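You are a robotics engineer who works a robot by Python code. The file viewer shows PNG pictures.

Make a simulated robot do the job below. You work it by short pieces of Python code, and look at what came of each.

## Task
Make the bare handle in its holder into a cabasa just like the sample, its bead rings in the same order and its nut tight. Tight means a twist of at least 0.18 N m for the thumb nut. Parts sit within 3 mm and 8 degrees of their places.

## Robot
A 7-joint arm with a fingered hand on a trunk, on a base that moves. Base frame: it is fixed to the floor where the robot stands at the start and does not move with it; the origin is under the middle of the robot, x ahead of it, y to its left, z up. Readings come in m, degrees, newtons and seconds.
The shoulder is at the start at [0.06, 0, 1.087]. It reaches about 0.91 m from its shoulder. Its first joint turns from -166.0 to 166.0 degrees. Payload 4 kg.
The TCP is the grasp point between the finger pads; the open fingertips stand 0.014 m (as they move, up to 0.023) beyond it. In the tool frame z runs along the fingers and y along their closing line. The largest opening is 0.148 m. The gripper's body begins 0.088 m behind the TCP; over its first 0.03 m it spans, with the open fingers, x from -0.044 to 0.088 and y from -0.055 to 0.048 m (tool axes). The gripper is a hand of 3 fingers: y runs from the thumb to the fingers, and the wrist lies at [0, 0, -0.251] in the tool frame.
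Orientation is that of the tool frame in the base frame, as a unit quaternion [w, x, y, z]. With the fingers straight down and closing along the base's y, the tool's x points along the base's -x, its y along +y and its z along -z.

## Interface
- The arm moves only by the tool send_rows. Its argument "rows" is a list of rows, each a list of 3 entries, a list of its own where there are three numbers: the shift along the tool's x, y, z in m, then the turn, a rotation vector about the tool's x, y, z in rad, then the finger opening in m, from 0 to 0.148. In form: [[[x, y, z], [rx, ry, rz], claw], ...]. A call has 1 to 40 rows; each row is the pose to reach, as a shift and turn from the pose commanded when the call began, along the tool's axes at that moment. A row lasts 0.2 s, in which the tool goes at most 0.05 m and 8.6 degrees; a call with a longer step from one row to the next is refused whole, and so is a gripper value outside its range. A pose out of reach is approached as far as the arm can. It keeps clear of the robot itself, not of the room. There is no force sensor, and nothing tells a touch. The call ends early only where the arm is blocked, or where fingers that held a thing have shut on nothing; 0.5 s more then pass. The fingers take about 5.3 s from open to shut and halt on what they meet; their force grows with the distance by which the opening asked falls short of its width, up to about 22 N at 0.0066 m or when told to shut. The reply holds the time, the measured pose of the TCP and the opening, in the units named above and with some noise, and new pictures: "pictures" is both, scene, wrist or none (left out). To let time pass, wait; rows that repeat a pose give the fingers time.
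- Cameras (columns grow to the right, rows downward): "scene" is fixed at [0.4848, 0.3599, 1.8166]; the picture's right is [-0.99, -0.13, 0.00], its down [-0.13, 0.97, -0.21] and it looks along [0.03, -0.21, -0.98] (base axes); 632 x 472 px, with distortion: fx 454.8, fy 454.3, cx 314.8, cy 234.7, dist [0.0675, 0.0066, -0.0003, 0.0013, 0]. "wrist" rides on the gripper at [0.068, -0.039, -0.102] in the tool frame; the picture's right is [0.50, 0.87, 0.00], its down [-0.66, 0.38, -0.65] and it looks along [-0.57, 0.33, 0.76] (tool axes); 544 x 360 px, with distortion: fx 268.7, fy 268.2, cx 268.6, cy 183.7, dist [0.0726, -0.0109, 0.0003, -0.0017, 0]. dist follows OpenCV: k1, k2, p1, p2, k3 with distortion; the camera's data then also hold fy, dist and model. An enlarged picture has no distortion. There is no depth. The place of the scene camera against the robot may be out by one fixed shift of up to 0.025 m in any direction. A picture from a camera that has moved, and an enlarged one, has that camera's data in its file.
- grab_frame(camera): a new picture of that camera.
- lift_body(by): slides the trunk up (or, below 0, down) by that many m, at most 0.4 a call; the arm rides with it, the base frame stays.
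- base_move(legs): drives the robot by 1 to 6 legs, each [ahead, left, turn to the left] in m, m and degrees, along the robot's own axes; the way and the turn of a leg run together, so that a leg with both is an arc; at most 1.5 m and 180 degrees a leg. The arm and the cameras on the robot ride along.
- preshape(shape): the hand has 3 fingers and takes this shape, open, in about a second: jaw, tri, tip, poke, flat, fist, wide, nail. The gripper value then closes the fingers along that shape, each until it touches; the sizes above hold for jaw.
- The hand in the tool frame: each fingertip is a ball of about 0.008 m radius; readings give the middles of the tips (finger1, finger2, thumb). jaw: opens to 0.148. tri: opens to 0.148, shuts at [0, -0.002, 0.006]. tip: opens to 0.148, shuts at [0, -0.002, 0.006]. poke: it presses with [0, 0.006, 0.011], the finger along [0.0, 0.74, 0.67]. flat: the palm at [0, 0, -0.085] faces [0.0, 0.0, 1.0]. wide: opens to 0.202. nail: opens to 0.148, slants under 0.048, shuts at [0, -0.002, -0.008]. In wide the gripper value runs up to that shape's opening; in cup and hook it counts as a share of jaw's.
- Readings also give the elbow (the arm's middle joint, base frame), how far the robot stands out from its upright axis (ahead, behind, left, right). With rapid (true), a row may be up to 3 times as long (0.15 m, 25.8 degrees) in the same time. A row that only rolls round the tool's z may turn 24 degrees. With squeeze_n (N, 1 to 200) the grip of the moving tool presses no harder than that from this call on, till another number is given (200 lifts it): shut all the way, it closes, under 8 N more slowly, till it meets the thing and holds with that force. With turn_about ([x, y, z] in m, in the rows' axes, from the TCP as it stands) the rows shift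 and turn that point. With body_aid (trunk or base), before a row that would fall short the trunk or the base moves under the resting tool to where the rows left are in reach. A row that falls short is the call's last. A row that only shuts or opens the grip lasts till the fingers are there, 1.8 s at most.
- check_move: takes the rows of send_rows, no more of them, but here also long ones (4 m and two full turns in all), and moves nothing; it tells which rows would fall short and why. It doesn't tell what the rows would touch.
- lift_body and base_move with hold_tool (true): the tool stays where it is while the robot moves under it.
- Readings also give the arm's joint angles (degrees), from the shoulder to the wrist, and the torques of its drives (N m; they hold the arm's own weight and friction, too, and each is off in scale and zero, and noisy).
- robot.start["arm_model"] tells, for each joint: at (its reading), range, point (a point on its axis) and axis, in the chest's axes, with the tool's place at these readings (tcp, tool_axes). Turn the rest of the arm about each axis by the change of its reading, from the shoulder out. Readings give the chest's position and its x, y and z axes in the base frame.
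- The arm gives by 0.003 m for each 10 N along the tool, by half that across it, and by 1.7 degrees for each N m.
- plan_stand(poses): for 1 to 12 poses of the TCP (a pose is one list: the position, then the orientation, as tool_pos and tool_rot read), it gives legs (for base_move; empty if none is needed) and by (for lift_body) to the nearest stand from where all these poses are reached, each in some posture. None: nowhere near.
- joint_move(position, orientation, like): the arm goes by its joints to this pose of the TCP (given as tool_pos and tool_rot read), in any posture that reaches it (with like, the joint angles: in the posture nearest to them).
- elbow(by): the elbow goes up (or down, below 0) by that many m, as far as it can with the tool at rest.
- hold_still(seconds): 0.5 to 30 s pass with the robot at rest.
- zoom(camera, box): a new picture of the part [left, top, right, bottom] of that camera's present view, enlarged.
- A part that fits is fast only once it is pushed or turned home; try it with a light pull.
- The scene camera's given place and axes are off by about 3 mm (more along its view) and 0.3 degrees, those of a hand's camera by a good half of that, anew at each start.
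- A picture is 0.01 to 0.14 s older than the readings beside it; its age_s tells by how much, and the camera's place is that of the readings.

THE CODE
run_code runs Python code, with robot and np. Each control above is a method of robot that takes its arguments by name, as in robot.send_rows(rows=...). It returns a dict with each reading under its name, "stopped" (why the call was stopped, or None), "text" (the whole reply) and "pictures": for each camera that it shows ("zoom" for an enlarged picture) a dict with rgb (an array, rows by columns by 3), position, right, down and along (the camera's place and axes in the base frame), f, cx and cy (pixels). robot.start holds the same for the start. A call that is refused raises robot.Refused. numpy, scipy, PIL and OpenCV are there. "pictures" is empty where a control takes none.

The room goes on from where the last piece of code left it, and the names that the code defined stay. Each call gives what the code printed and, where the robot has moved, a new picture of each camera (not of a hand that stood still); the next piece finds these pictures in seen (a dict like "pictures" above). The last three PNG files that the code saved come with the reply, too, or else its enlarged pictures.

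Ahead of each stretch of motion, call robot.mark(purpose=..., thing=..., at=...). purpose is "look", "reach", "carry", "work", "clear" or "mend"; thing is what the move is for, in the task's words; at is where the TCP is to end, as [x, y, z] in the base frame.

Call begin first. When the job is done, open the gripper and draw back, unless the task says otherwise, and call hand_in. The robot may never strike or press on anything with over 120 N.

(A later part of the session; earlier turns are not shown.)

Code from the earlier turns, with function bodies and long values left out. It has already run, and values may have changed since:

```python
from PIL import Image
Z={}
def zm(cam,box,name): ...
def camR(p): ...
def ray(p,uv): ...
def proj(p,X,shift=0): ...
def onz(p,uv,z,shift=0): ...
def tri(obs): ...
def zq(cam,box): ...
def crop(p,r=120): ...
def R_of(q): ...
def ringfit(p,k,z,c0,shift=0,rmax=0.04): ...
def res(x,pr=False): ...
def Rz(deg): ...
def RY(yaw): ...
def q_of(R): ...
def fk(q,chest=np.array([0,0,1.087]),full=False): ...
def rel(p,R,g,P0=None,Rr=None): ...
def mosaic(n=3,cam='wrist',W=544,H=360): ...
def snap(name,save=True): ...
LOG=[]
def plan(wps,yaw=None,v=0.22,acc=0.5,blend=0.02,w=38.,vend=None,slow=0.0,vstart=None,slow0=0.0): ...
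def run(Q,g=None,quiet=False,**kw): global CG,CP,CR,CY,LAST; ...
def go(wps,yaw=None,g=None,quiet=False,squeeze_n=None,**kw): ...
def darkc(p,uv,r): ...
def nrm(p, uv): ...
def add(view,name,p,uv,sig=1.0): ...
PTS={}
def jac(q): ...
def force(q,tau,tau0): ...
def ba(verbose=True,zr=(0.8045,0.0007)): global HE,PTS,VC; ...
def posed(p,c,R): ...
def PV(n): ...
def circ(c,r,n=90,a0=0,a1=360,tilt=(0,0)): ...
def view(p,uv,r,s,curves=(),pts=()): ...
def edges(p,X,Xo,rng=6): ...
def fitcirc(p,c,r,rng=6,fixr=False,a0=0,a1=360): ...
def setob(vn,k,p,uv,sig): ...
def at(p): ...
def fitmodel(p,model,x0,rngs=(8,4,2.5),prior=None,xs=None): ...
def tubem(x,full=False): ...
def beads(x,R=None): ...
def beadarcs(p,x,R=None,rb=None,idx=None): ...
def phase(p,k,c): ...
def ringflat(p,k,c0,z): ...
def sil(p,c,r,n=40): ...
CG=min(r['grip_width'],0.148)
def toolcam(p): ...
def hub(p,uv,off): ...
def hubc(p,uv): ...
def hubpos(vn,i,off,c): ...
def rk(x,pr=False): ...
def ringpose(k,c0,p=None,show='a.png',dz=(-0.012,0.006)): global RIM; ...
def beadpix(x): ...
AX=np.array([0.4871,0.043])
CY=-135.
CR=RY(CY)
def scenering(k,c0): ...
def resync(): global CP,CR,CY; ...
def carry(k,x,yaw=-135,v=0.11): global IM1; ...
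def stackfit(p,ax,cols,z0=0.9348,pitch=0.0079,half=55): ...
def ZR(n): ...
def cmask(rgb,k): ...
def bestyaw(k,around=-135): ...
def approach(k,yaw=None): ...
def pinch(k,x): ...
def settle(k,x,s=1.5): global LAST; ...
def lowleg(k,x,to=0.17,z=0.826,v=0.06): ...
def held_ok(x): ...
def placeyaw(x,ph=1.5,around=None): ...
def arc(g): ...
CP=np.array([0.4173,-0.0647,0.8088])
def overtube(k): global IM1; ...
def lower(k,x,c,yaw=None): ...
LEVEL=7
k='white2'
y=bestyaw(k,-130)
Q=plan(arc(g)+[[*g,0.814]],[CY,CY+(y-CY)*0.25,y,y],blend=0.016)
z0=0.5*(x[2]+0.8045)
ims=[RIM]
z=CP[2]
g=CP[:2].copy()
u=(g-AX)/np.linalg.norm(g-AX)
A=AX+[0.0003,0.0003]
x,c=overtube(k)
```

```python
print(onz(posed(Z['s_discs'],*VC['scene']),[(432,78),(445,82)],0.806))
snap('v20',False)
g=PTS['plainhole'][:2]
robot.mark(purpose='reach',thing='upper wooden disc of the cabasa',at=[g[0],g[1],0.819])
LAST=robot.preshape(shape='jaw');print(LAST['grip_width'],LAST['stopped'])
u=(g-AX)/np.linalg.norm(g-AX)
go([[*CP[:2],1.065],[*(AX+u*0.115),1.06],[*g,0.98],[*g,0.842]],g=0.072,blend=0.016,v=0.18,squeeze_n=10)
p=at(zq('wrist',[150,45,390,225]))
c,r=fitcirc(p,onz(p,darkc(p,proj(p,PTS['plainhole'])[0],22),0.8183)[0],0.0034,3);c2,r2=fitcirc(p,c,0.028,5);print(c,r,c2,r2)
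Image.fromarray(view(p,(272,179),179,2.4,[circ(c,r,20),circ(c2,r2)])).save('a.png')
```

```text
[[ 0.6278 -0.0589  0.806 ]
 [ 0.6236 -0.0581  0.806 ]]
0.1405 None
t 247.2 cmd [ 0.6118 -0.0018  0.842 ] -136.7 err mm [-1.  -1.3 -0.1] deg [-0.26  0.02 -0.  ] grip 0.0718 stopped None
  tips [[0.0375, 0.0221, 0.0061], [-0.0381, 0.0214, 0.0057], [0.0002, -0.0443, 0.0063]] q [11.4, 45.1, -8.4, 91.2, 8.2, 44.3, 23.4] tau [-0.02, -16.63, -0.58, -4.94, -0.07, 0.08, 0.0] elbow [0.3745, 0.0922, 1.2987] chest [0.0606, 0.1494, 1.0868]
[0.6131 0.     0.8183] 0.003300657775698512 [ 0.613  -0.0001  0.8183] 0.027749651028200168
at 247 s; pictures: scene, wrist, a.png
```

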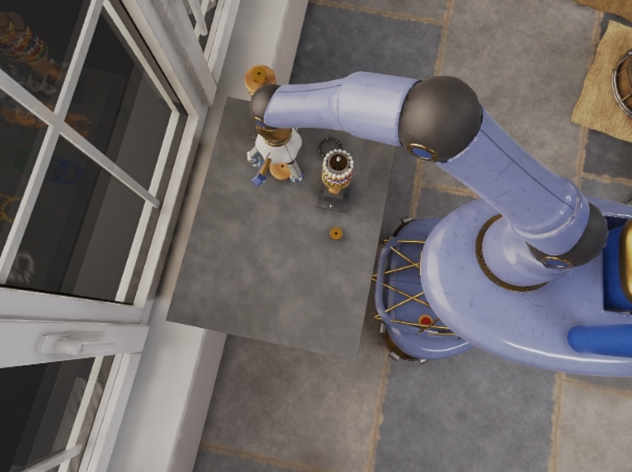

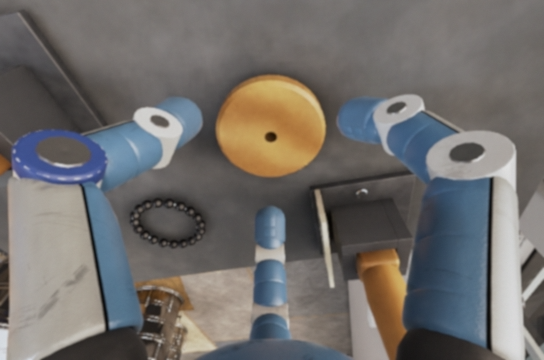

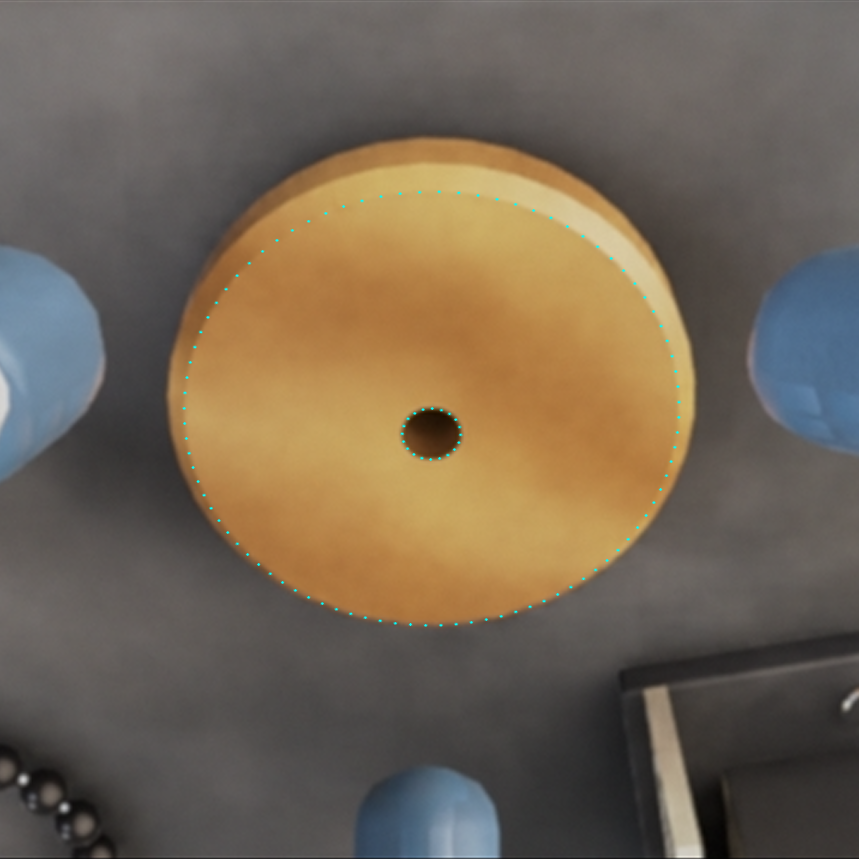

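```python
def discm(x): return [circ(x[:3],0.0034,40,tilt=x[3:5])]+[circ(x[:3],0.0277,30,CY+210+a0,CY+210+a1,tilt=x[3:5]) for a0,a1 in((-50,50),(95,160),(200,265))]
def discpose(dz):
    global RIM
    p=at(zq('wrist',[150,45,390,225]));c=onz(p,darkc(p,proj(p,CP+[0,0,dz])[0],24),CP[2]+dz)[0]
    x=fitmodel(p,discm,[*c,0,0],rngs=(3,2,1.5));print('disc-TCP mm',np.round((x[:3]-CP)*1000,2),np.round(np.degrees(x[3:]),1),'hole at fixed z',np.round((c-CP)*1000,2))
    RIM=view(p,(272,179),179,1.6,discm(x));return x,c
c=np.array([0.6129,-0.0003])
Q=plan([[*c,0.835],[*c,0.8182]],v=0.06,acc=0.2,blend=0.003);run(Q,0.068)
xd0,h0=discpose(0.0);ims=[RIM]
run([[*CP,CY]],0,squeeze_n=10)
xd,h=discpose(0.0);ims.append(RIM)
robot.mark(purpose='carry',thing='upper wooden disc of the cabasa',at=[*AX,1.0075])
go([[*c,0.84]],v=0.05,acc=0.12)
xd,h=discpose(0.0);ims.append(RIM)
Image.fromarray(np.hstack(ims)).save('a.png')
```

```text
t 248.2 cmd [ 0.6129 -0.0003  0.8182] -136.7 err mm [-1.9 -0.7  1.7] deg [-0.26  0.02  0.1 ] grip 0.0679 stopped None
  tips [[0.0364, 0.0212, 0.0056], [-0.0361, 0.0208, 0.0061], [-0.0003, -0.0429, 0.0057]] q [11.4, 47.8, -8.0, 90.9, 8.6, 41.9, 23.4] tau [0.09, -16.98, -0.47, -4.62, 0.01, -0.05, -0.03] elbow [0.3867, 0.091, 1.2863] chest [0.0607, 0.1494, 1.0868]
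disc-TCP mm [ 0.03 -0.01  0.11] [ 0.3 -0.2] hole at fixed z [0.12 0.15 0.  ]
t 249.5 cmd [ 0.6129 -0.0003  0.8182] -136.7 err mm [-2.  -0.8  1.8] deg [-0.26  0.02 -0.  ] grip 0.0546 stopped None
  tips [[0.0299, 0.0174, 0.0055], [-0.0296, 0.0182, 0.0045], [-0.0005, -0.0327, 0.0056]] q [11.5, 47.8, -8.0, 91.0, 8.6, 41.8, 23.4] tau [0.0, -16.65, -0.57, -4.89, -0.03, 0.02, 0.0] elbow [0.3867, 0.091, 1.2863] chest [0.0607, 0.1494, 1.0868]
disc-TCP mm [ 0.7  -0.21  0.73] [0.4 0.3] hole at fixed z [ 0.68 -0.48  0.  ]
t 250.8 cmd [ 0.6129 -0.0003  0.84  ] -136.7 err mm [-0.9 -1.6  0.2] deg [-0.26  0.02 -0.  ] grip 0.0541 stopped None
  tips [[0.0299, 0.0174, 0.0055], [-0.0296, 0.0182, 0.0045], [-0.0005, -0.0327, 0.0056]] q [11.2, 45.5, -8.4, 90.9, 8.2, 44.2, 23.6] tau [-0.07, -16.74, -0.72, -4.79, -0.07, 0.11, -0.01] elbow [0.3774, 0.0932, 1.2984] chest [0.0607, 0.1494, 1.0868]
disc-TCP mm [ 0.7  -0.18  0.69] [ 0.1 -0.1] hole at fixed z [ 0.69 -0.41  0.  ]
at 251 s; pictures: scene, wrist, a.png
```

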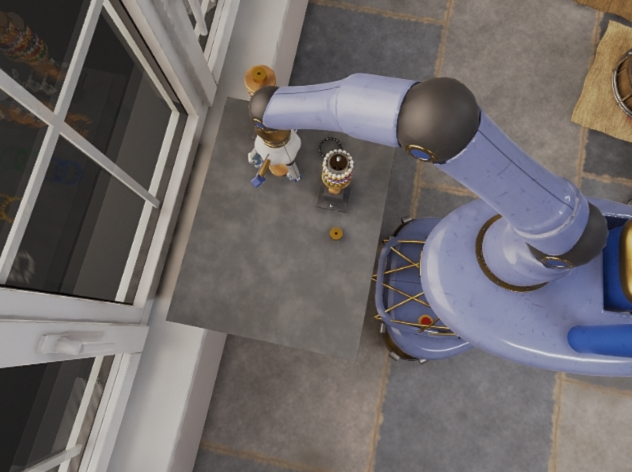

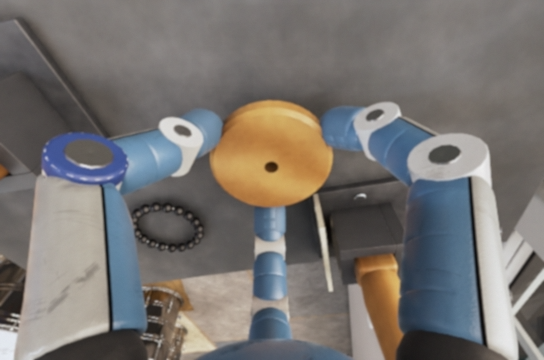

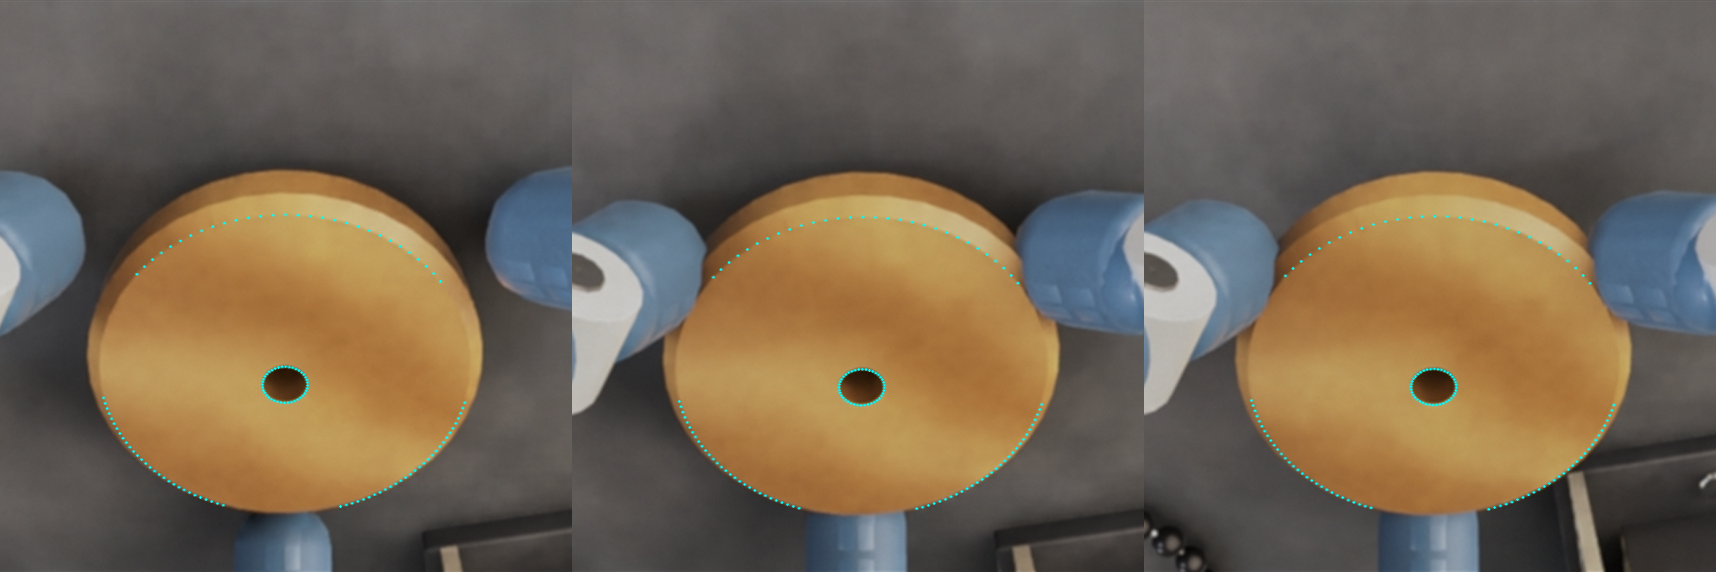

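```python
p=PV('v20');CY20=-136.67
t20,r=fitcirc(p,[0.4872,0.0441,0.9978],0.0167,5);print('tube',t20,r)
def front(ph,half=60,yaw=None):
    az=np.degrees(ph)+np.arange(19)*360/19-((CY if yaw is None else yaw)+210);return [i for i in range(19) if abs((az[i]+180)%360-180)<half]
ph=np.radians(3.0);idx=front(ph,100,CY20)
w20=fitmodel(p,lambda y:beadarcs(p,np.r_[y[:2],0.9915,0,0,y[2]],rb=0.0039,idx=idx),[0.4868,0.0441,ph],rngs=(5,3,2));print('white',w20)
Image.fromarray(view(p,(816,470),200,2.2,[circ(t20,r),circ([*t20[:2],1.0195],0.002,16)]+beadarcs(p,np.r_[w20[:2],0.9915,0,0,w20[2]],idx=idx))).save('b.png')
g=CP[:2].copy();u=(g-AX)/np.linalg.norm(g-AX);A=t20[:2]-[0.0007,-0.0003]
go([[*g,0.98],[*(AX+u*0.105),1.06],[*A,1.072],[*A,1.043]],v=0.13,acc=0.2,blend=0.014)
xd,h=discpose(0.0004)
p=at(zq('wrist',[190,30,350,136]));idx=front(w20[2],48)
w=fitmodel(p,lambda y:beadarcs(p,np.r_[y[:2],0.9915,0,0,w20[2]],rb=0.0039,idx=idx),w20[:2],rngs=(7,4,2));print('shift mm',(w-w20[:2])*1000)
Image.fromarray(view(p,(272,179),272,1.6,[circ(t20+np.r_[w-w20[:2],0],0.0167)]+beadarcs(p,np.r_[w,0.9915,0,0,w20[2]],idx=idx))).save('a.png')
```

```text
tube [0.4866 0.0432 0.9978] 0.016778587614015374
white [0.4867 0.0436 0.076 ]
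t 254.6 cmd [0.4859 0.0435 1.043 ] -136.7 err mm [-1.4  0.4  1.3] deg [-0.26  0.02 -0.  ] grip 0.0538 stopped None
  tips [[0.0299, 0.0174, 0.0055], [-0.0307, 0.0168, 0.0056], [-0.0002, -0.034, 0.0058]] q [5.9, 7.4, -11.2, 111.1, 1.3, 61.6, 29.0] tau [0.08, -9.1, 0.03, -6.12, 0.01, -0.02, -0.02] elbow [0.1966, 0.1376, 1.4163] chest [0.0605, 0.1494, 1.0868]
disc-TCP mm [0.71 0.71 1.99] [ 1.4 -0.8] hole at fixed z [ 0.55 -0.17  0.4 ]
shift mm [0.9782 0.2739]
at 255 s; pictures: scene, wrist, b.png, a.png
```

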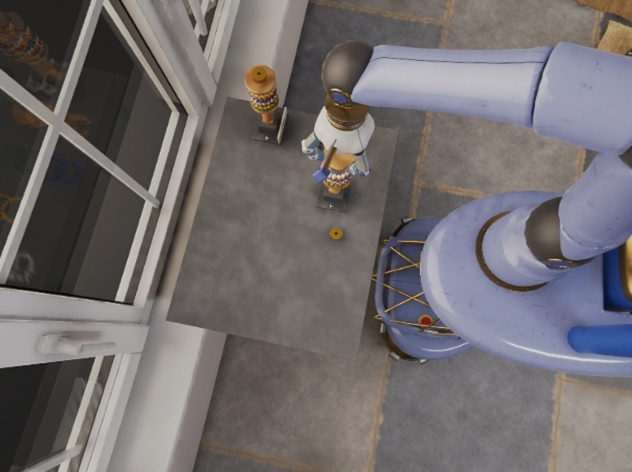

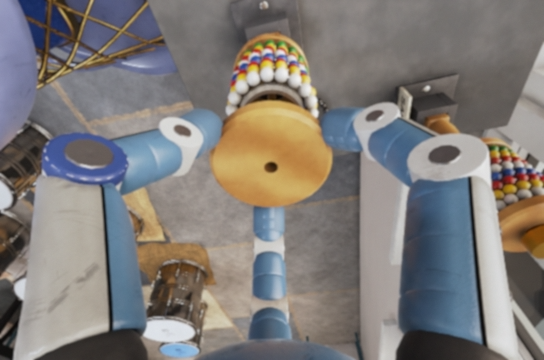

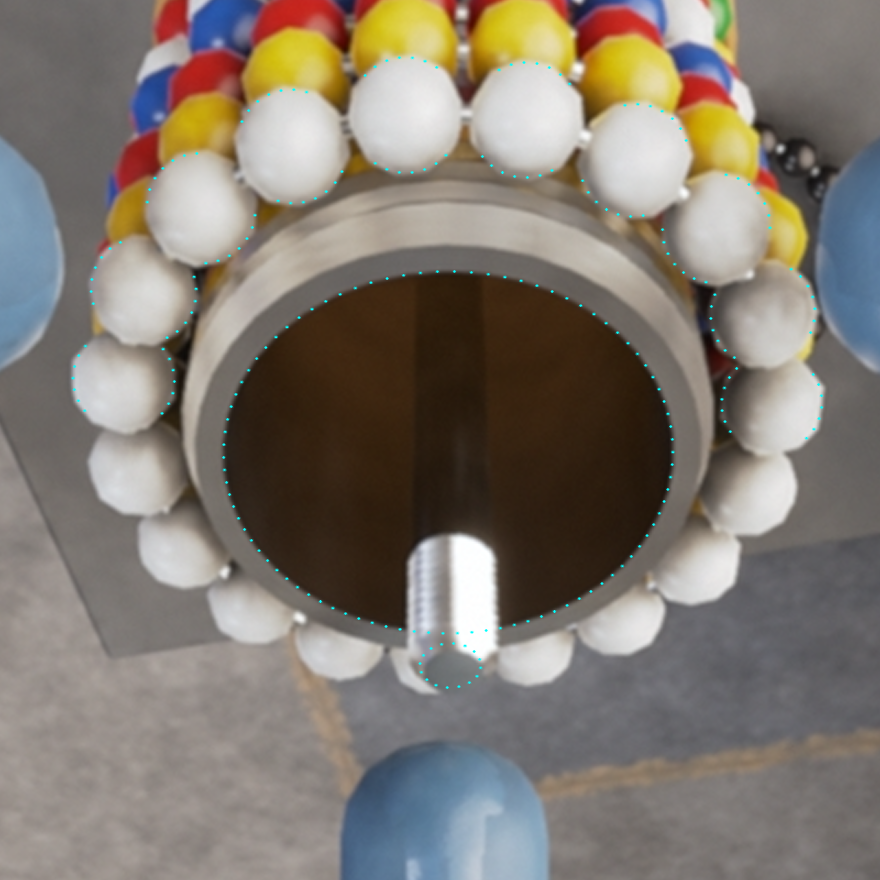

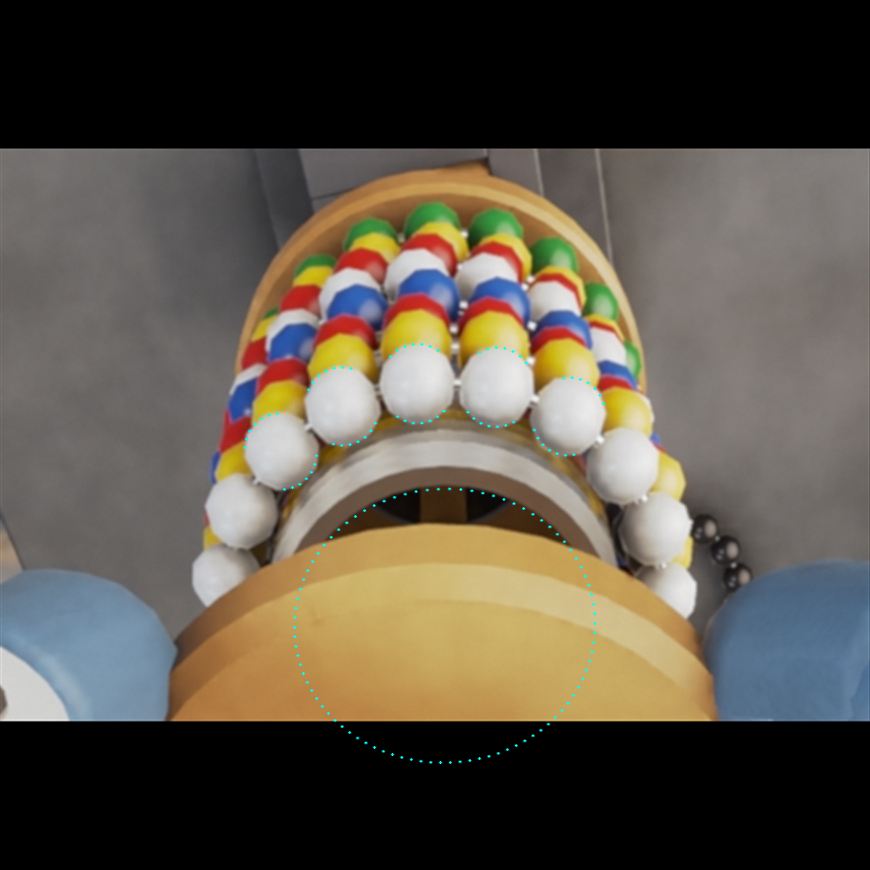

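```python
import inspect
print(CP,CY,CG)
print({k:v for k,v in LAST.items() if k not in('pictures','text')})
zm('wrist',[150,45,390,225],'a.png')
```

```text
[0.4859 0.0435 1.043 ] -136.67007927202638 0.0
{'stopped': None, 'time': 254.6, 'tool_pos': [0.4845, 0.0439, 1.0443], 'tool_rot': [0.002, 0.929, 0.369, -0.001], 'grip_width': 0.0538, 'shape': 'jaw', 'fingertips': [[0.0299, 0.0174, 0.0055], [-0.0307, 0.0168, 0.0056], [-0.0002, -0.034, 0.0058]], 'joint angles': [5.9, 7.4, -11.2, 111.1, 1.3, 61.6, 29.0], 'joint torques': [0.08, -9.1, 0.03, -6.12, 0.01, -0.02, -0.02], 'elbow': [0.1966, 0.1376, 1.4163], "joints allow a turn about the tool's z of": [140.0, -200.0], 'trunk travel left (down, up)': [-0.522, 0.068], 'robot x, y, heading': [0.0601, 0.1506, -0.1], 'stands out': [0.497, 0.342, 0.328, 0.288], 'chest position': [0.0605, 0.1494, 1.0868], 'chest axes': [[1.0, -0.0001, 0.0], [0.0001, 1.0, 0.0], [0.0, 0.0, 1.0]]}
a.png (358, 544, 3) {'position': array([0.5062, 0.1177, 1.1457]), 'right': array([ 0.958 , -0.2867, -0.0005]), 'down': array([-0.2159, -0.7224,  0.657 ]), 'along': array([-0.1888, -0.6293, -0.7539]), 'f': 541.6, 'cx': 268.7, 'cy': 275.1, 'age_s': 0.037}
at 255 s; pictures: a.png.png
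```

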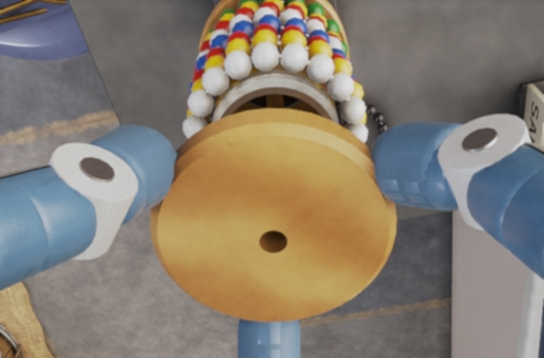

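```python
x0,c0=discpose(0.0004)
r=run([[0.4870,0.0436,1.0400,CY],[0.4870,0.0436,1.0370,CY],[0.4870,0.0436,1.034,CY],[0.4870,0.0436,1.031,CY]])
x1,c1=discpose(0.0004)
zm('wrist',[150,45,390,225],'a.png')
```

```text
disc-TCP mm [0.62 0.37 1.51] [ 1.  -0.6] hole at fixed z [ 0.55 -0.17  0.4 ]
t 255.7 cmd [0.487  0.0436 1.031 ] -136.7 err mm [-0.1 -0.4 -0.5] deg [-0.26  0.02  0.1 ] grip 0.0538 stopped None
  tips [[0.0299, 0.0174, 0.0055], [-0.0307, 0.0168, 0.0056], [-0.0002, -0.034, 0.0058]] q [6.1, 8.6, -11.2, 112.1, 1.7, 59.5, 28.6] tau [0.22, -9.56, -0.07, -5.8, -0.02, -0.07, -0.03] elbow [0.204, 0.1347, 1.4147] chest [0.0607, 0.1494, 1.0868]
disc-TCP mm [0.79 1.33 2.86] [ 2.2 -1.2] hole at fixed z [ 0.51 -0.2   0.4 ]
a.png (358, 544, 3) {'position': array([0.5093, 0.1181, 1.1325]), 'right': array([ 0.9581, -0.2867, -0.0008]), 'down': array([-0.2159, -0.7234,  0.6557]), 'along': array([-0.1886, -0.628 , -0.755 ]), 'f': 541.6, 'cx': 268.7, 'cy': 275.1, 'age_s': 0.034}
at 256 s; pictures: scene, wrist, a.png.png
```

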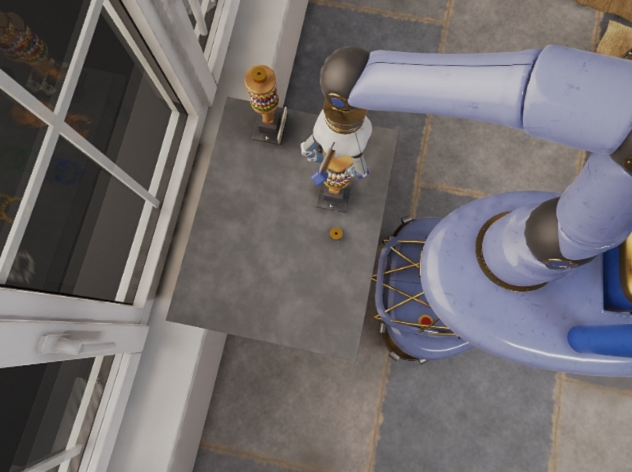

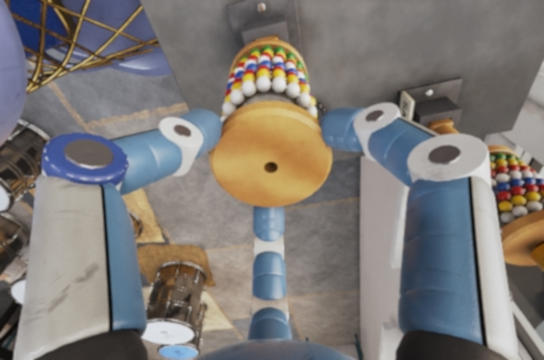

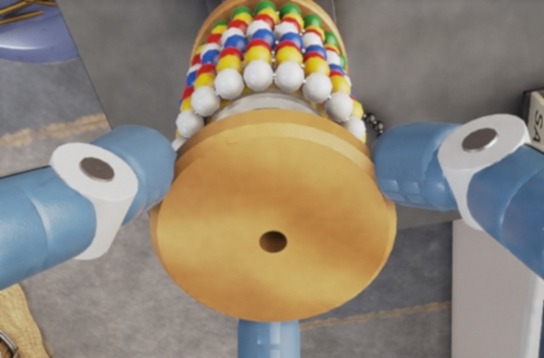

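```python
r=run([[0.4870,0.0436,z,CY] for z in (1.027,1.022,1.017,1.0135,1.011)])
x1,c1=discpose(0.0004)
zm('wrist',[150,45,390,225],'a.png')
```

```text
t 257.2 cmd [0.487  0.0436 1.011 ] -136.7 err mm [-0.5 -1.2  1.7] deg [-0.26  0.02 -0.  ] grip 0.0538 stopped None
  tips [[0.0299, 0.0174, 0.0055], [-0.0301, 0.0181, 0.0054], [-0.0002, -0.034, 0.0058]] q [6.2, 10.0, -11.1, 114.1, 2.0, 56.2, 28.4] tau [-0.29, -9.85, 0.12, -5.6, -0.13, -0.08, 0.02] elbow [0.2113, 0.1328, 1.412] chest [0.0606, 0.1494, 1.0868]
disc-TCP mm [ 3.62 -0.69  0.4 ] [-1.9  1.5] hole at fixed z [ 3.64 -0.6   0.4 ]
a.png (358, 544, 3) {'position': array([0.5087, 0.1178, 1.1138]), 'right': array([ 0.9583, -0.2857, -0.0009]), 'down': array([-0.2149, -0.7229,  0.6566]), 'along': array([-0.1883, -0.6291, -0.7541]), 'f': 541.6, 'cx': 268.7, 'cy': 275.1, 'age_s': 0.024}
at 257 s; pictures: scene, wrist, a.png.png
```

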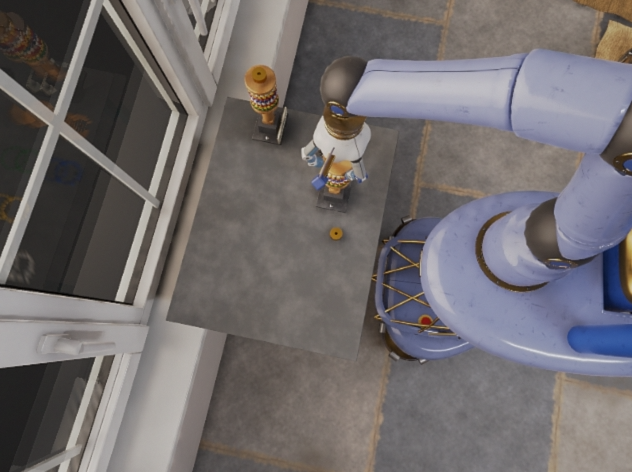

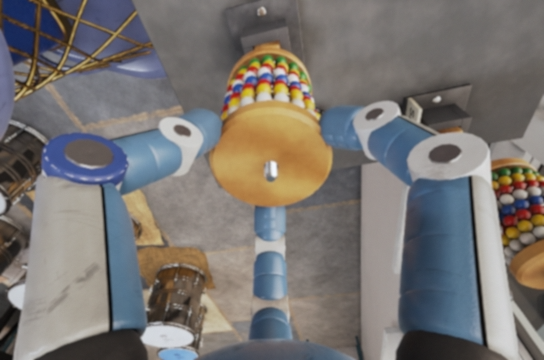

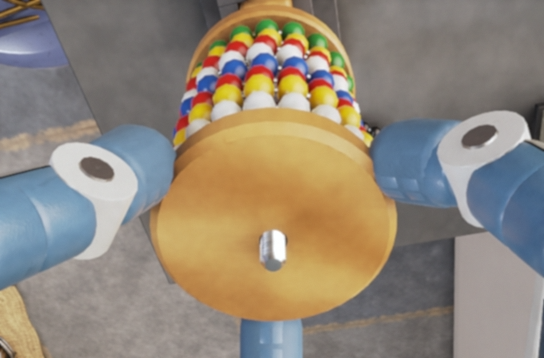

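```python
pa=at(zq('wrist',[150,45,390,225]))
r=run([[0.4870,0.0436,z,CY] for z in (1.0085,1.0065)])
pb=at(zq('wrist',[150,45,390,225]))
for p,z in((pa,1.011),(pb,1.0065)):
    x=fitmodel(p,discm,[0.4875,0.0435,z+0.001,0,0],rngs=(3,2,1.5));print(np.round(x[:3],4),np.degrees(x[3:]))
zm('wrist',[150,45,390,225],'a.png')
```

```text
t 257.9 cmd [0.487  0.0436 1.0065] -136.7 err mm [-0.8  0.1  2.5] deg [-0.26  0.02 -0.  ] grip 0.0541 stopped None
  tips [[0.0301, 0.0174, 0.0048], [-0.0305, 0.0165, 0.005], [-0.0002, -0.034, 0.0058]] q [6.2, 10.3, -11.1, 114.3, 2.1, 55.6, 28.4] tau [-0.12, -7.79, 0.1, -5.03, -0.03, -0.13, 0.02] elbow [0.2141, 0.133, 1.4113] chest [0.0604, 0.1495, 1.0868]
[0.488  0.0457 1.0146] [ 2.7776 -1.6003]
[0.4879 0.0451 1.0103] [ 3.2694 -0.9818]
a.png (358, 544, 3) {'position': array([0.5096, 0.1186, 1.1096]), 'right': array([ 0.9579, -0.287 , -0.0008]), 'down': array([-0.2159, -0.7224,  0.6569]), 'along': array([-0.1892, -0.6291, -0.754 ]), 'f': 541.6, 'cx': 268.7, 'cy': 275.1, 'age_s': 0.039}
at 258 s; pictures: scene, wrist, a.png.png
```

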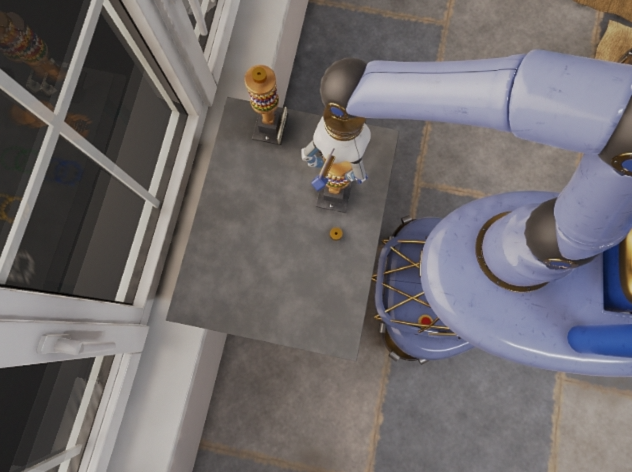

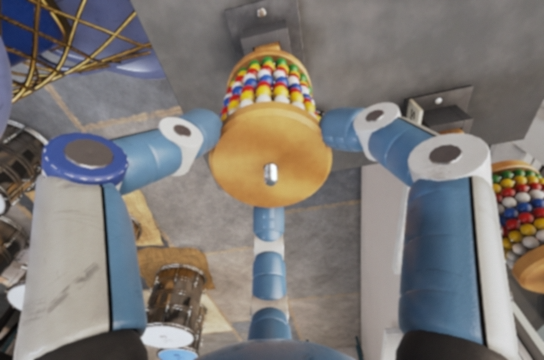

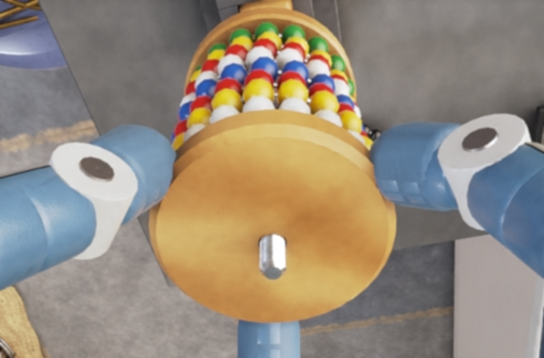

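```python
print(sorted(set(int(l[1]) for l in LOG)))
robot.mark(purpose='clear',thing='upper disc',at=[0.487,0.0436,1.05])
r=run([[*CP,CY]],g=0.066)
r=go([[0.487,0.0436,1.05]],v=0.12)
zm('wrist',[190,50,350,170],'a.png')
zm('scene',[230,50,400,250],'b.png')
```

```text
[-139, -136, -135, -130, -129, -127, -122, -120, -90, -74, -70, -66, -64, -57, -45]
t 259.1 cmd [0.487  0.0436 1.0065] -136.7 err mm [-0.4 -0.4  1. ] deg [-0.26  0.02 -0.  ] grip 0.0647 stopped None
  tips [[0.0348, 0.0194, 0.0059], [-0.0352, 0.0206, 0.0054], [-0.0002, -0.0397, 0.0064]] q [6.2, 10.3, -11.1, 114.4, 2.1, 55.4, 28.4] tau [-0.02, -9.77, 0.0, -5.75, -0.03, 0.02, 0.0] elbow [0.2141, 0.133, 1.4113] chest [0.0606, 0.1494, 1.0867]
t 260.7 cmd [0.487  0.0436 1.05  ] -136.7 err mm [-0.3 -1.1  0.6] deg [-0.26  0.02 -0.  ] grip 0.0656 stopped None
  tips [[0.0348, 0.0194, 0.0059], [-0.0352, 0.0206, 0.0054], [0.0002, -0.0411, 0.0063]] q [5.9, 7.2, -11.2, 110.1, 1.3, 62.8, 29.0] tau [-0.01, -8.62, 0.07, -5.92, -0.02, 0.01, 0.0] elbow [0.1966, 0.1365, 1.4171] chest [0.0605, 0.1494, 1.0868]
a.png (358, 544, 3) {'position': array([0.5093, 0.1186, 1.1523]), 'right': array([ 0.9582, -0.286 ,  0.0014]), 'down': array([-0.2163, -0.7218,  0.6575]), 'along': array([-0.1871, -0.6304, -0.7534]), 'f': 814.8, 'cx': 267.3, 'cy': 399.6, 'age_s': 0.023}
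b.png (472, 632, 3) {'position': array([0.4848, 0.3599, 1.8166]), 'right': array([-0.9916, -0.1294,  0.    ]), 'down': array([-0.1264,  0.9689, -0.2129]), 'along': array([ 0.0275, -0.2111, -0.9771]), 'f': 1084.5, 'cx': 315.6, 'cy': 435.7, 'age_s': 0.019}
at 261 s; pictures: scene, wrist, a.png.png, b.png.png
```

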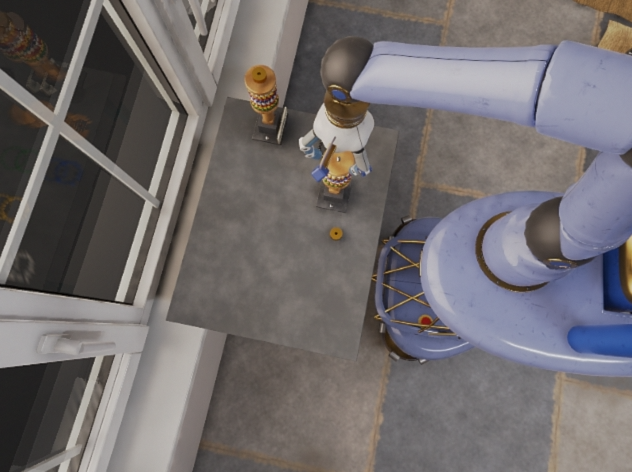

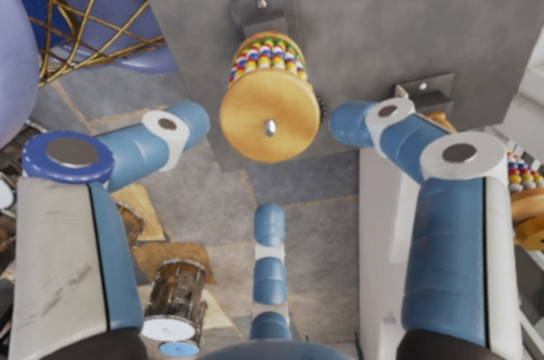

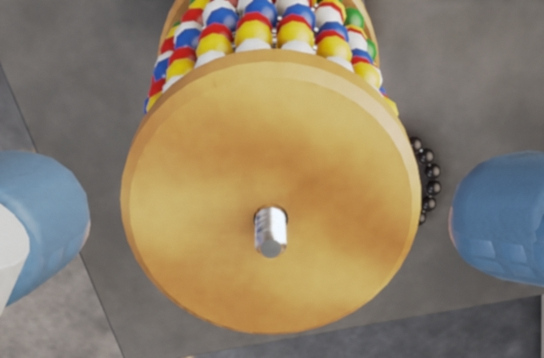

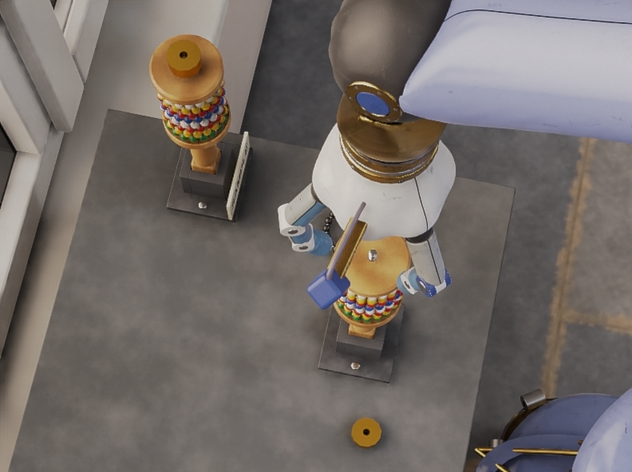

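```python
print(PTS)
p21=at(zq('wrist',[190,50,350,170]))
x21=fitmodel(p21,discm,[0.4875,0.0435,1.0085,0,0],rngs=(8,4,2,1.5));print(np.round(x21[:3],4),np.degrees(x21[3:]))
im=view(p21,(272,179),179,1.6,discm(x21))
from PIL import Image
(im if isinstance(im,Image.Image) else Image.fromarray(im)).save('a.png')
zm('scene',[316,218,356,248],'b.png')
zm('scene',[222,58,302,118],'c.png')
```

```text
{'black': array([ 0.5078, -0.0635,  0.805 ]), 'blue': array([0.7302, 0.1011, 0.805 ]), 'bosshole': array([ 0.6997, -0.0003,  0.818 ]), 'green': array([0.6401, 0.1011, 0.805 ]), 'held1': array([0.4868, 0.0424, 1.1169]), 'nut': array([0.4714, 0.1387, 0.8168]), 'plainhole': array([ 0.6118, -0.0018,  0.8178]), 'red1': array([0.6804, 0.2229, 0.805 ]), 'red2': array([0.5429, 0.3151, 0.8051]), 'rodbase': array([0.4868, 0.0428, 0.9216]), 'rodtip': array([0.4871, 0.0429, 1.0195]), 'samplenut': array([ 0.656 , -0.1008,  1.0253]), 'scorner': array([ 0.6935, -0.0642,  0.8061]), 'screwL': array([0.4891, 0.074 , 0.8093]), 'screwR': array([0.4847, 0.0123, 0.808 ]), 'sscrewL': array([ 0.6583, -0.0693,  0.8084]), 'tubetop': array([0.4364, 0.3418, 0.8679]), 'white1': array([0.4554, 0.2246, 0.8051]), 'white2': array([0.7158, 0.3209, 0.8053]), 'yellowA': array([ 0.4407, -0.0765,  0.805 ]), 'yellowB': array([0.6562, 0.21  , 0.805 ])}
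[0.4881 0.0466 1.0154] [ 4.618  -1.2598]
b.png (472, 632, 3) {'position': array([0.4848, 0.3599, 1.8166]), 'right': array([-0.9916, -0.1294,  0.    ]), 'down': array([-0.1264,  0.9689, -0.2129]), 'along': array([ 0.0275, -0.2111, -0.9771]), 'f': 7164.7, 'cx': -17.5, 'cy': 262.9, 'age_s': 0.019}
c.png (472, 632, 3) {'position': array([0.4848, 0.3599, 1.8166]), 'right': array([-0.9916, -0.1294,  0.    ]), 'down': array([-0.1264,  0.9689, -0.2129]), 'along': array([ 0.0275, -0.2111, -0.9771]), 'f': 3614.7, 'cx': 733.2, 'cy': 1392.9, 'age_s': 0.019}
at 261 s; pictures: a.png, b.png.png, c.png.png
```

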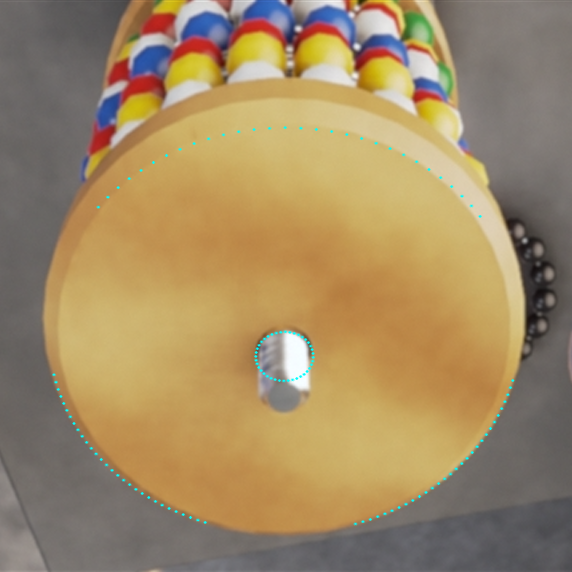

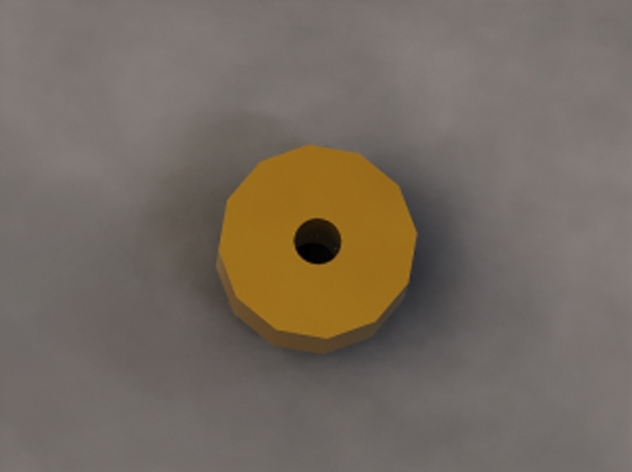

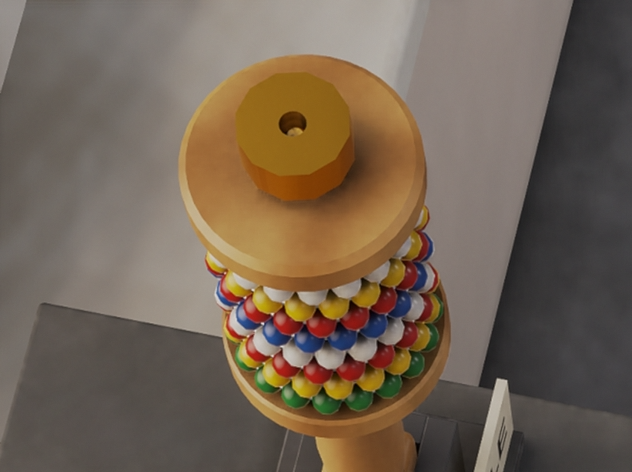

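```python
def zaxis(p,uv,ax):
    a=onz(p,uv,1.0)[0];b=onz(p,uv,1.1)[0];d=(b-a)
    t=np.dot(np.array(ax)-a[:2],d[:2])/np.dot(d[:2],d[:2]);return a+t*d
ax=(0.4876,0.0435)
f=lambda u,v:(272+(u/1.6-179),179+(v/1.6-179))
print('hole',zaxis(p21,f(284,354),ax),'tip',zaxis(p21,f(283.5,397),ax))
ps=posed(zq('scene',[316,218,356,248]),*VC['scene'])
vs=[(310,145),(360,154),(399,186),(417,234),(409,283),(376,321),(327,338),(276,330),(237,297),(219,250),(227,200),(260,162)]
P=onz(ps,np.array(vs,float),0.8168);c=P.mean(0);d=P-c
ang=np.degrees(np.arctan2(d[:,1],d[:,0]));print(c,np.linalg.norm(d,axis=1).round(4),(ang%30).round(1))
pc=posed(zq('scene',[222,58,302,118]),*VC['scene'])
sx=(0.656,-0.1008)
print('sample nut top',zaxis(pc,(292.5,123),sx))
ims=[view(pc,(305,170),140,2,[circ([*sx,1.0253],0.0142,24),circ([*sx,1.0093],0.0142,24),circ([*sx,1.0093],0.0277,40)]),
 view(p21,(272,179),175,1.6,[circ([*ax,1.0093],0.0034,16),circ([*ax,1.0093],0.0277,60),circ([*ax,1.0195],0.002,12)])]
Image.fromarray(np.hstack(ims)).save('a.png')
```

```text
hole [0.4873 0.0436 1.0091] tip [0.4872 0.0436 1.0194]
[0.4711 0.1389 0.8168] [0.014  0.014  0.014  0.014  0.0141 0.014  0.0139 0.0141 0.014  0.014  0.0141 0.0141] [11.5 11.9 12.3 11.8 12.3 12.5 12.  12.  12.2 12.4 12.3 12.5]
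sample nut top [ 0.6559 -0.1008  1.0254]
at 261 s; pictures: a.png
```

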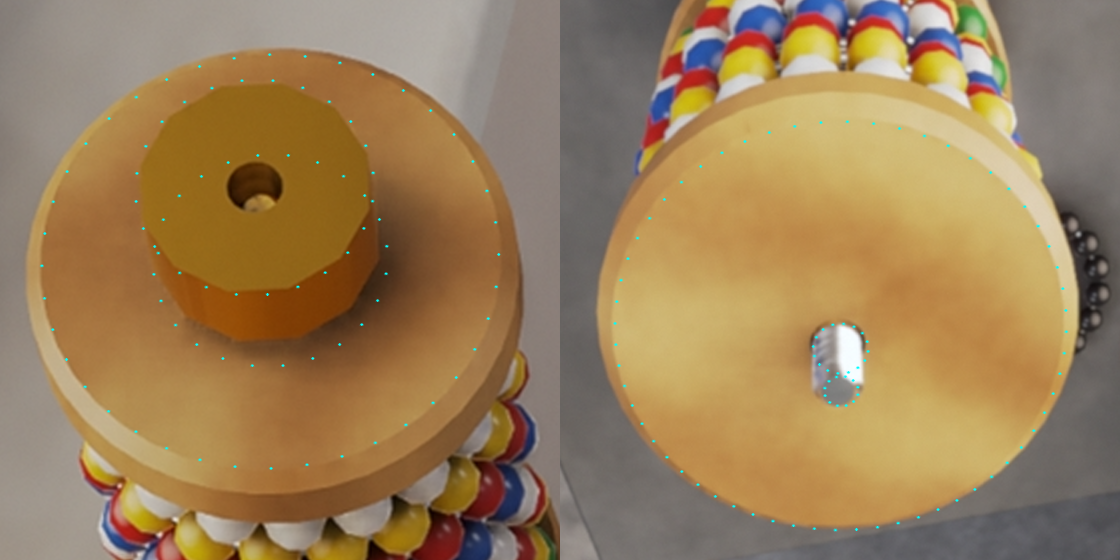

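```python
NUT=np.array([0.4716,0.1394,0.8168])
robot.mark(purpose='reach',thing='thumb nut',at=[NUT[0],NUT[1],0.8175])
Q=plan([[NUT[0],NUT[1],1.05],[NUT[0],NUT[1],0.86]],[-62.9,-62.9],v=0.18,w=40,blend=0.02)
G=np.linspace(0.066,0.042,len(Q))
print(np.round(Q,3))
print(robot.check_move(rows=[rel(q[:3],RY(q[3]),g) for q,g in zip(Q,G)])['text'][:600])
```

```text
[[   0.487    0.046    1.05  -134.627]
 [   0.485    0.054    1.05  -128.53 ]
 [   0.484    0.064    1.05  -120.86 ]
 [   0.482    0.074    1.05  -113.19 ]
 [   0.48     0.084    1.05  -105.519]
 [   0.479    0.094    1.05   -97.849]
 [   0.477    0.104    1.05   -90.179]
 [   0.476    0.114    1.05   -82.509]
 [   0.474    0.124    1.05   -74.844]
 [   0.473    0.133    1.048  -67.567]
 [   0.472    0.139    1.032  -63.467]
 [   0.472    0.139    1.     -62.909]
 [   0.472    0.139    0.966  -62.9  ]
 [   0.472    0.139    0.931  -62.9  ]
 [   0.472    0.139    0.897  -62.9  ]
 [   0.472    0.139    0.869  -62.9  ]
 [   0.472    0.139    0.86   -62.9  ]]
every row is in reach
fingertips at the last pose, as now bent (base frame): [[0.472, 0.179, 0.854], [0.504, 0.117, 0.854], [0.434, 0.12, 0.854]]
at 261 s; pictures: scene, wrist
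```

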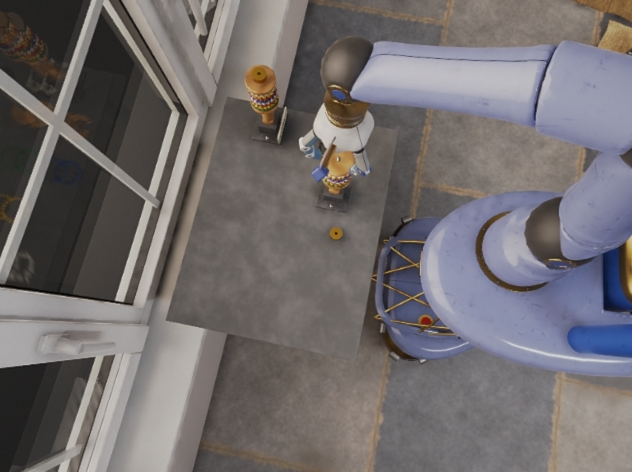

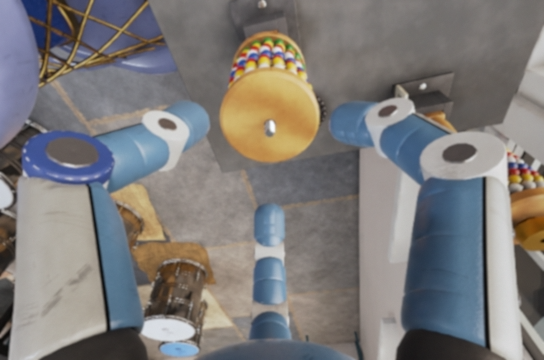

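```python
G=np.interp(np.arange(len(Q)),[0,8],[0.066,0.042])
r=run(Q,G)
pn=at(zq('wrist',[190,60,350,180]))
uv=proj(pn,NUT)[0];print(uv)
c=onz(pn,darkc(pn,uv,30),0.8168)[0];print('hole',c)
def nutm(x,ph=12.1,r=0.01403):
    Vx=circ(x[:3],r,12,x[3],x[3]+360)
    return [circ(x[:3],0.0034,40)]+[np.linspace(Vx[i],Vx[(i+1)%12],9)[1:-1] for i in range(12)]
Image.fromarray(view(pn,(272,179),179,1.6,nutm([*c,12.1]))).save('a.png')
```

```text
t 264.5 cmd [0.4716 0.1394 0.86  ] -62.9 err mm [-0.2 -0.6 -0.6] deg [-0.1   0.06  0.07] grip 0.0427 stopped None
  tips [[0.0252, 0.0138, 0.006], [-0.0243, 0.0144, 0.0057], [0.0006, -0.0289, 0.0063]] q [1.1, 23.9, -0.8, 128.6, 0.3, 27.7, -29.3] tau [-0.21, -11.18, 0.24, -3.51, -0.06, -0.02, 0.02] elbow [0.2895, 0.1481, 1.3774] chest [0.0606, 0.1495, 1.0868]
[269.0197 186.2665]
hole [0.4723 0.1394 0.8168]
at 264 s; pictures: scene, wrist, a.png
```

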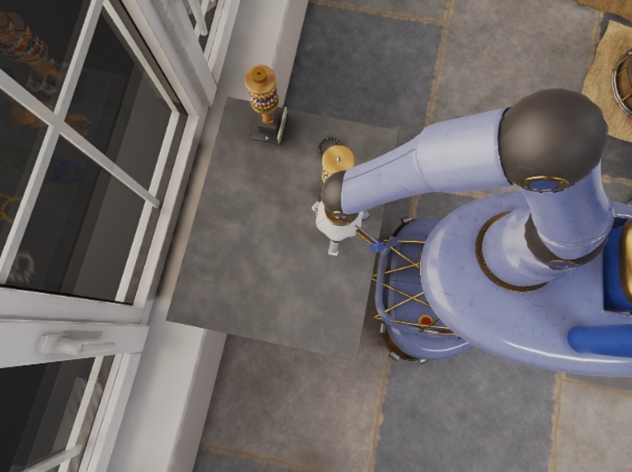

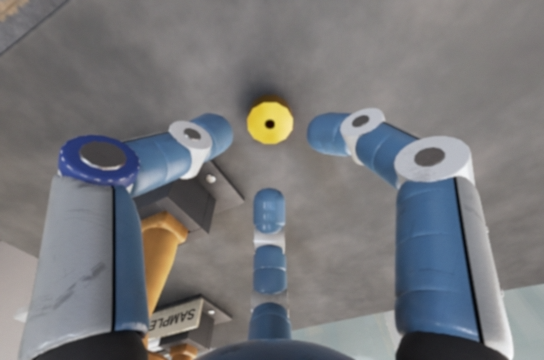

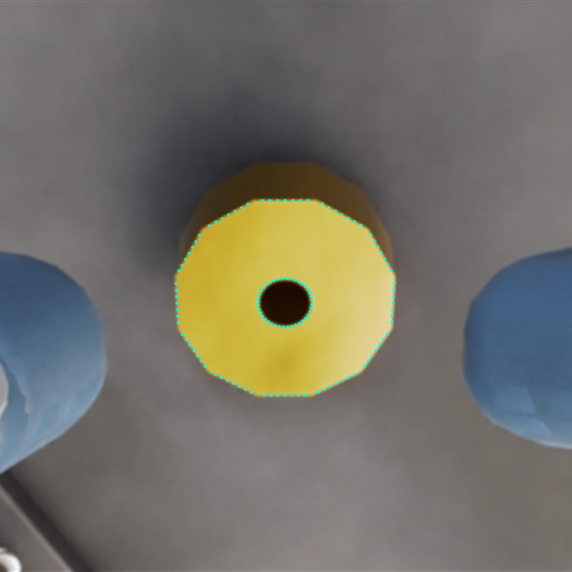

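```python
for h in (0.009,0.010,0.011,0.012):
    a=np.radians(147.1);print(h,(proj(pn,c+[0.01355*np.cos(a),0.01355*np.sin(a),-h])[0][1])*1.6)
r=go([[0.4721,0.1394,0.8175]],v=0.08,g=0.038)
pn=at(zq('wrist',[210,120,330,210]))
c=onz(pn,darkc(pn,proj(pn,NUT)[0],45),0.8168)[0];print('hole',c)
x=fitmodel(pn,nutm,[*c,12.1],rngs=(6,3,2),xs=[.001,.001,.001,1]);print(np.round(x,4))
Image.fromarray(view(pn,(272,179),179,1.6,nutm(x))).save('a.png')
```

```text
0.009 168.6942480231057
0.01 165.4079612710094
0.011 162.1521833199734
0.012 158.92649128251935
t 265.6 cmd [0.4721 0.1394 0.8175] -62.9 err mm [-1.  -0.8  0. ] deg [-0.1   0.06  0.07] grip 0.0357 stopped None
  tips [[0.0229, 0.0125, 0.0062], [-0.0232, 0.0144, 0.0057], [0.0002, -0.0271, 0.0062]] q [1.3, 30.6, -0.6, 128.7, 0.3, 20.7, -29.3] tau [-0.02, -12.23, 0.19, -2.9, -0.04, -0.06, 0.0] elbow [0.3202, 0.148, 1.3603] chest [0.0606, 0.1494, 1.0868]
hole [0.4726 0.1391 0.8168]
[ 0.4725  0.1391  0.817  12.147 ]
at 266 s; pictures: scene, wrist, a.png
```

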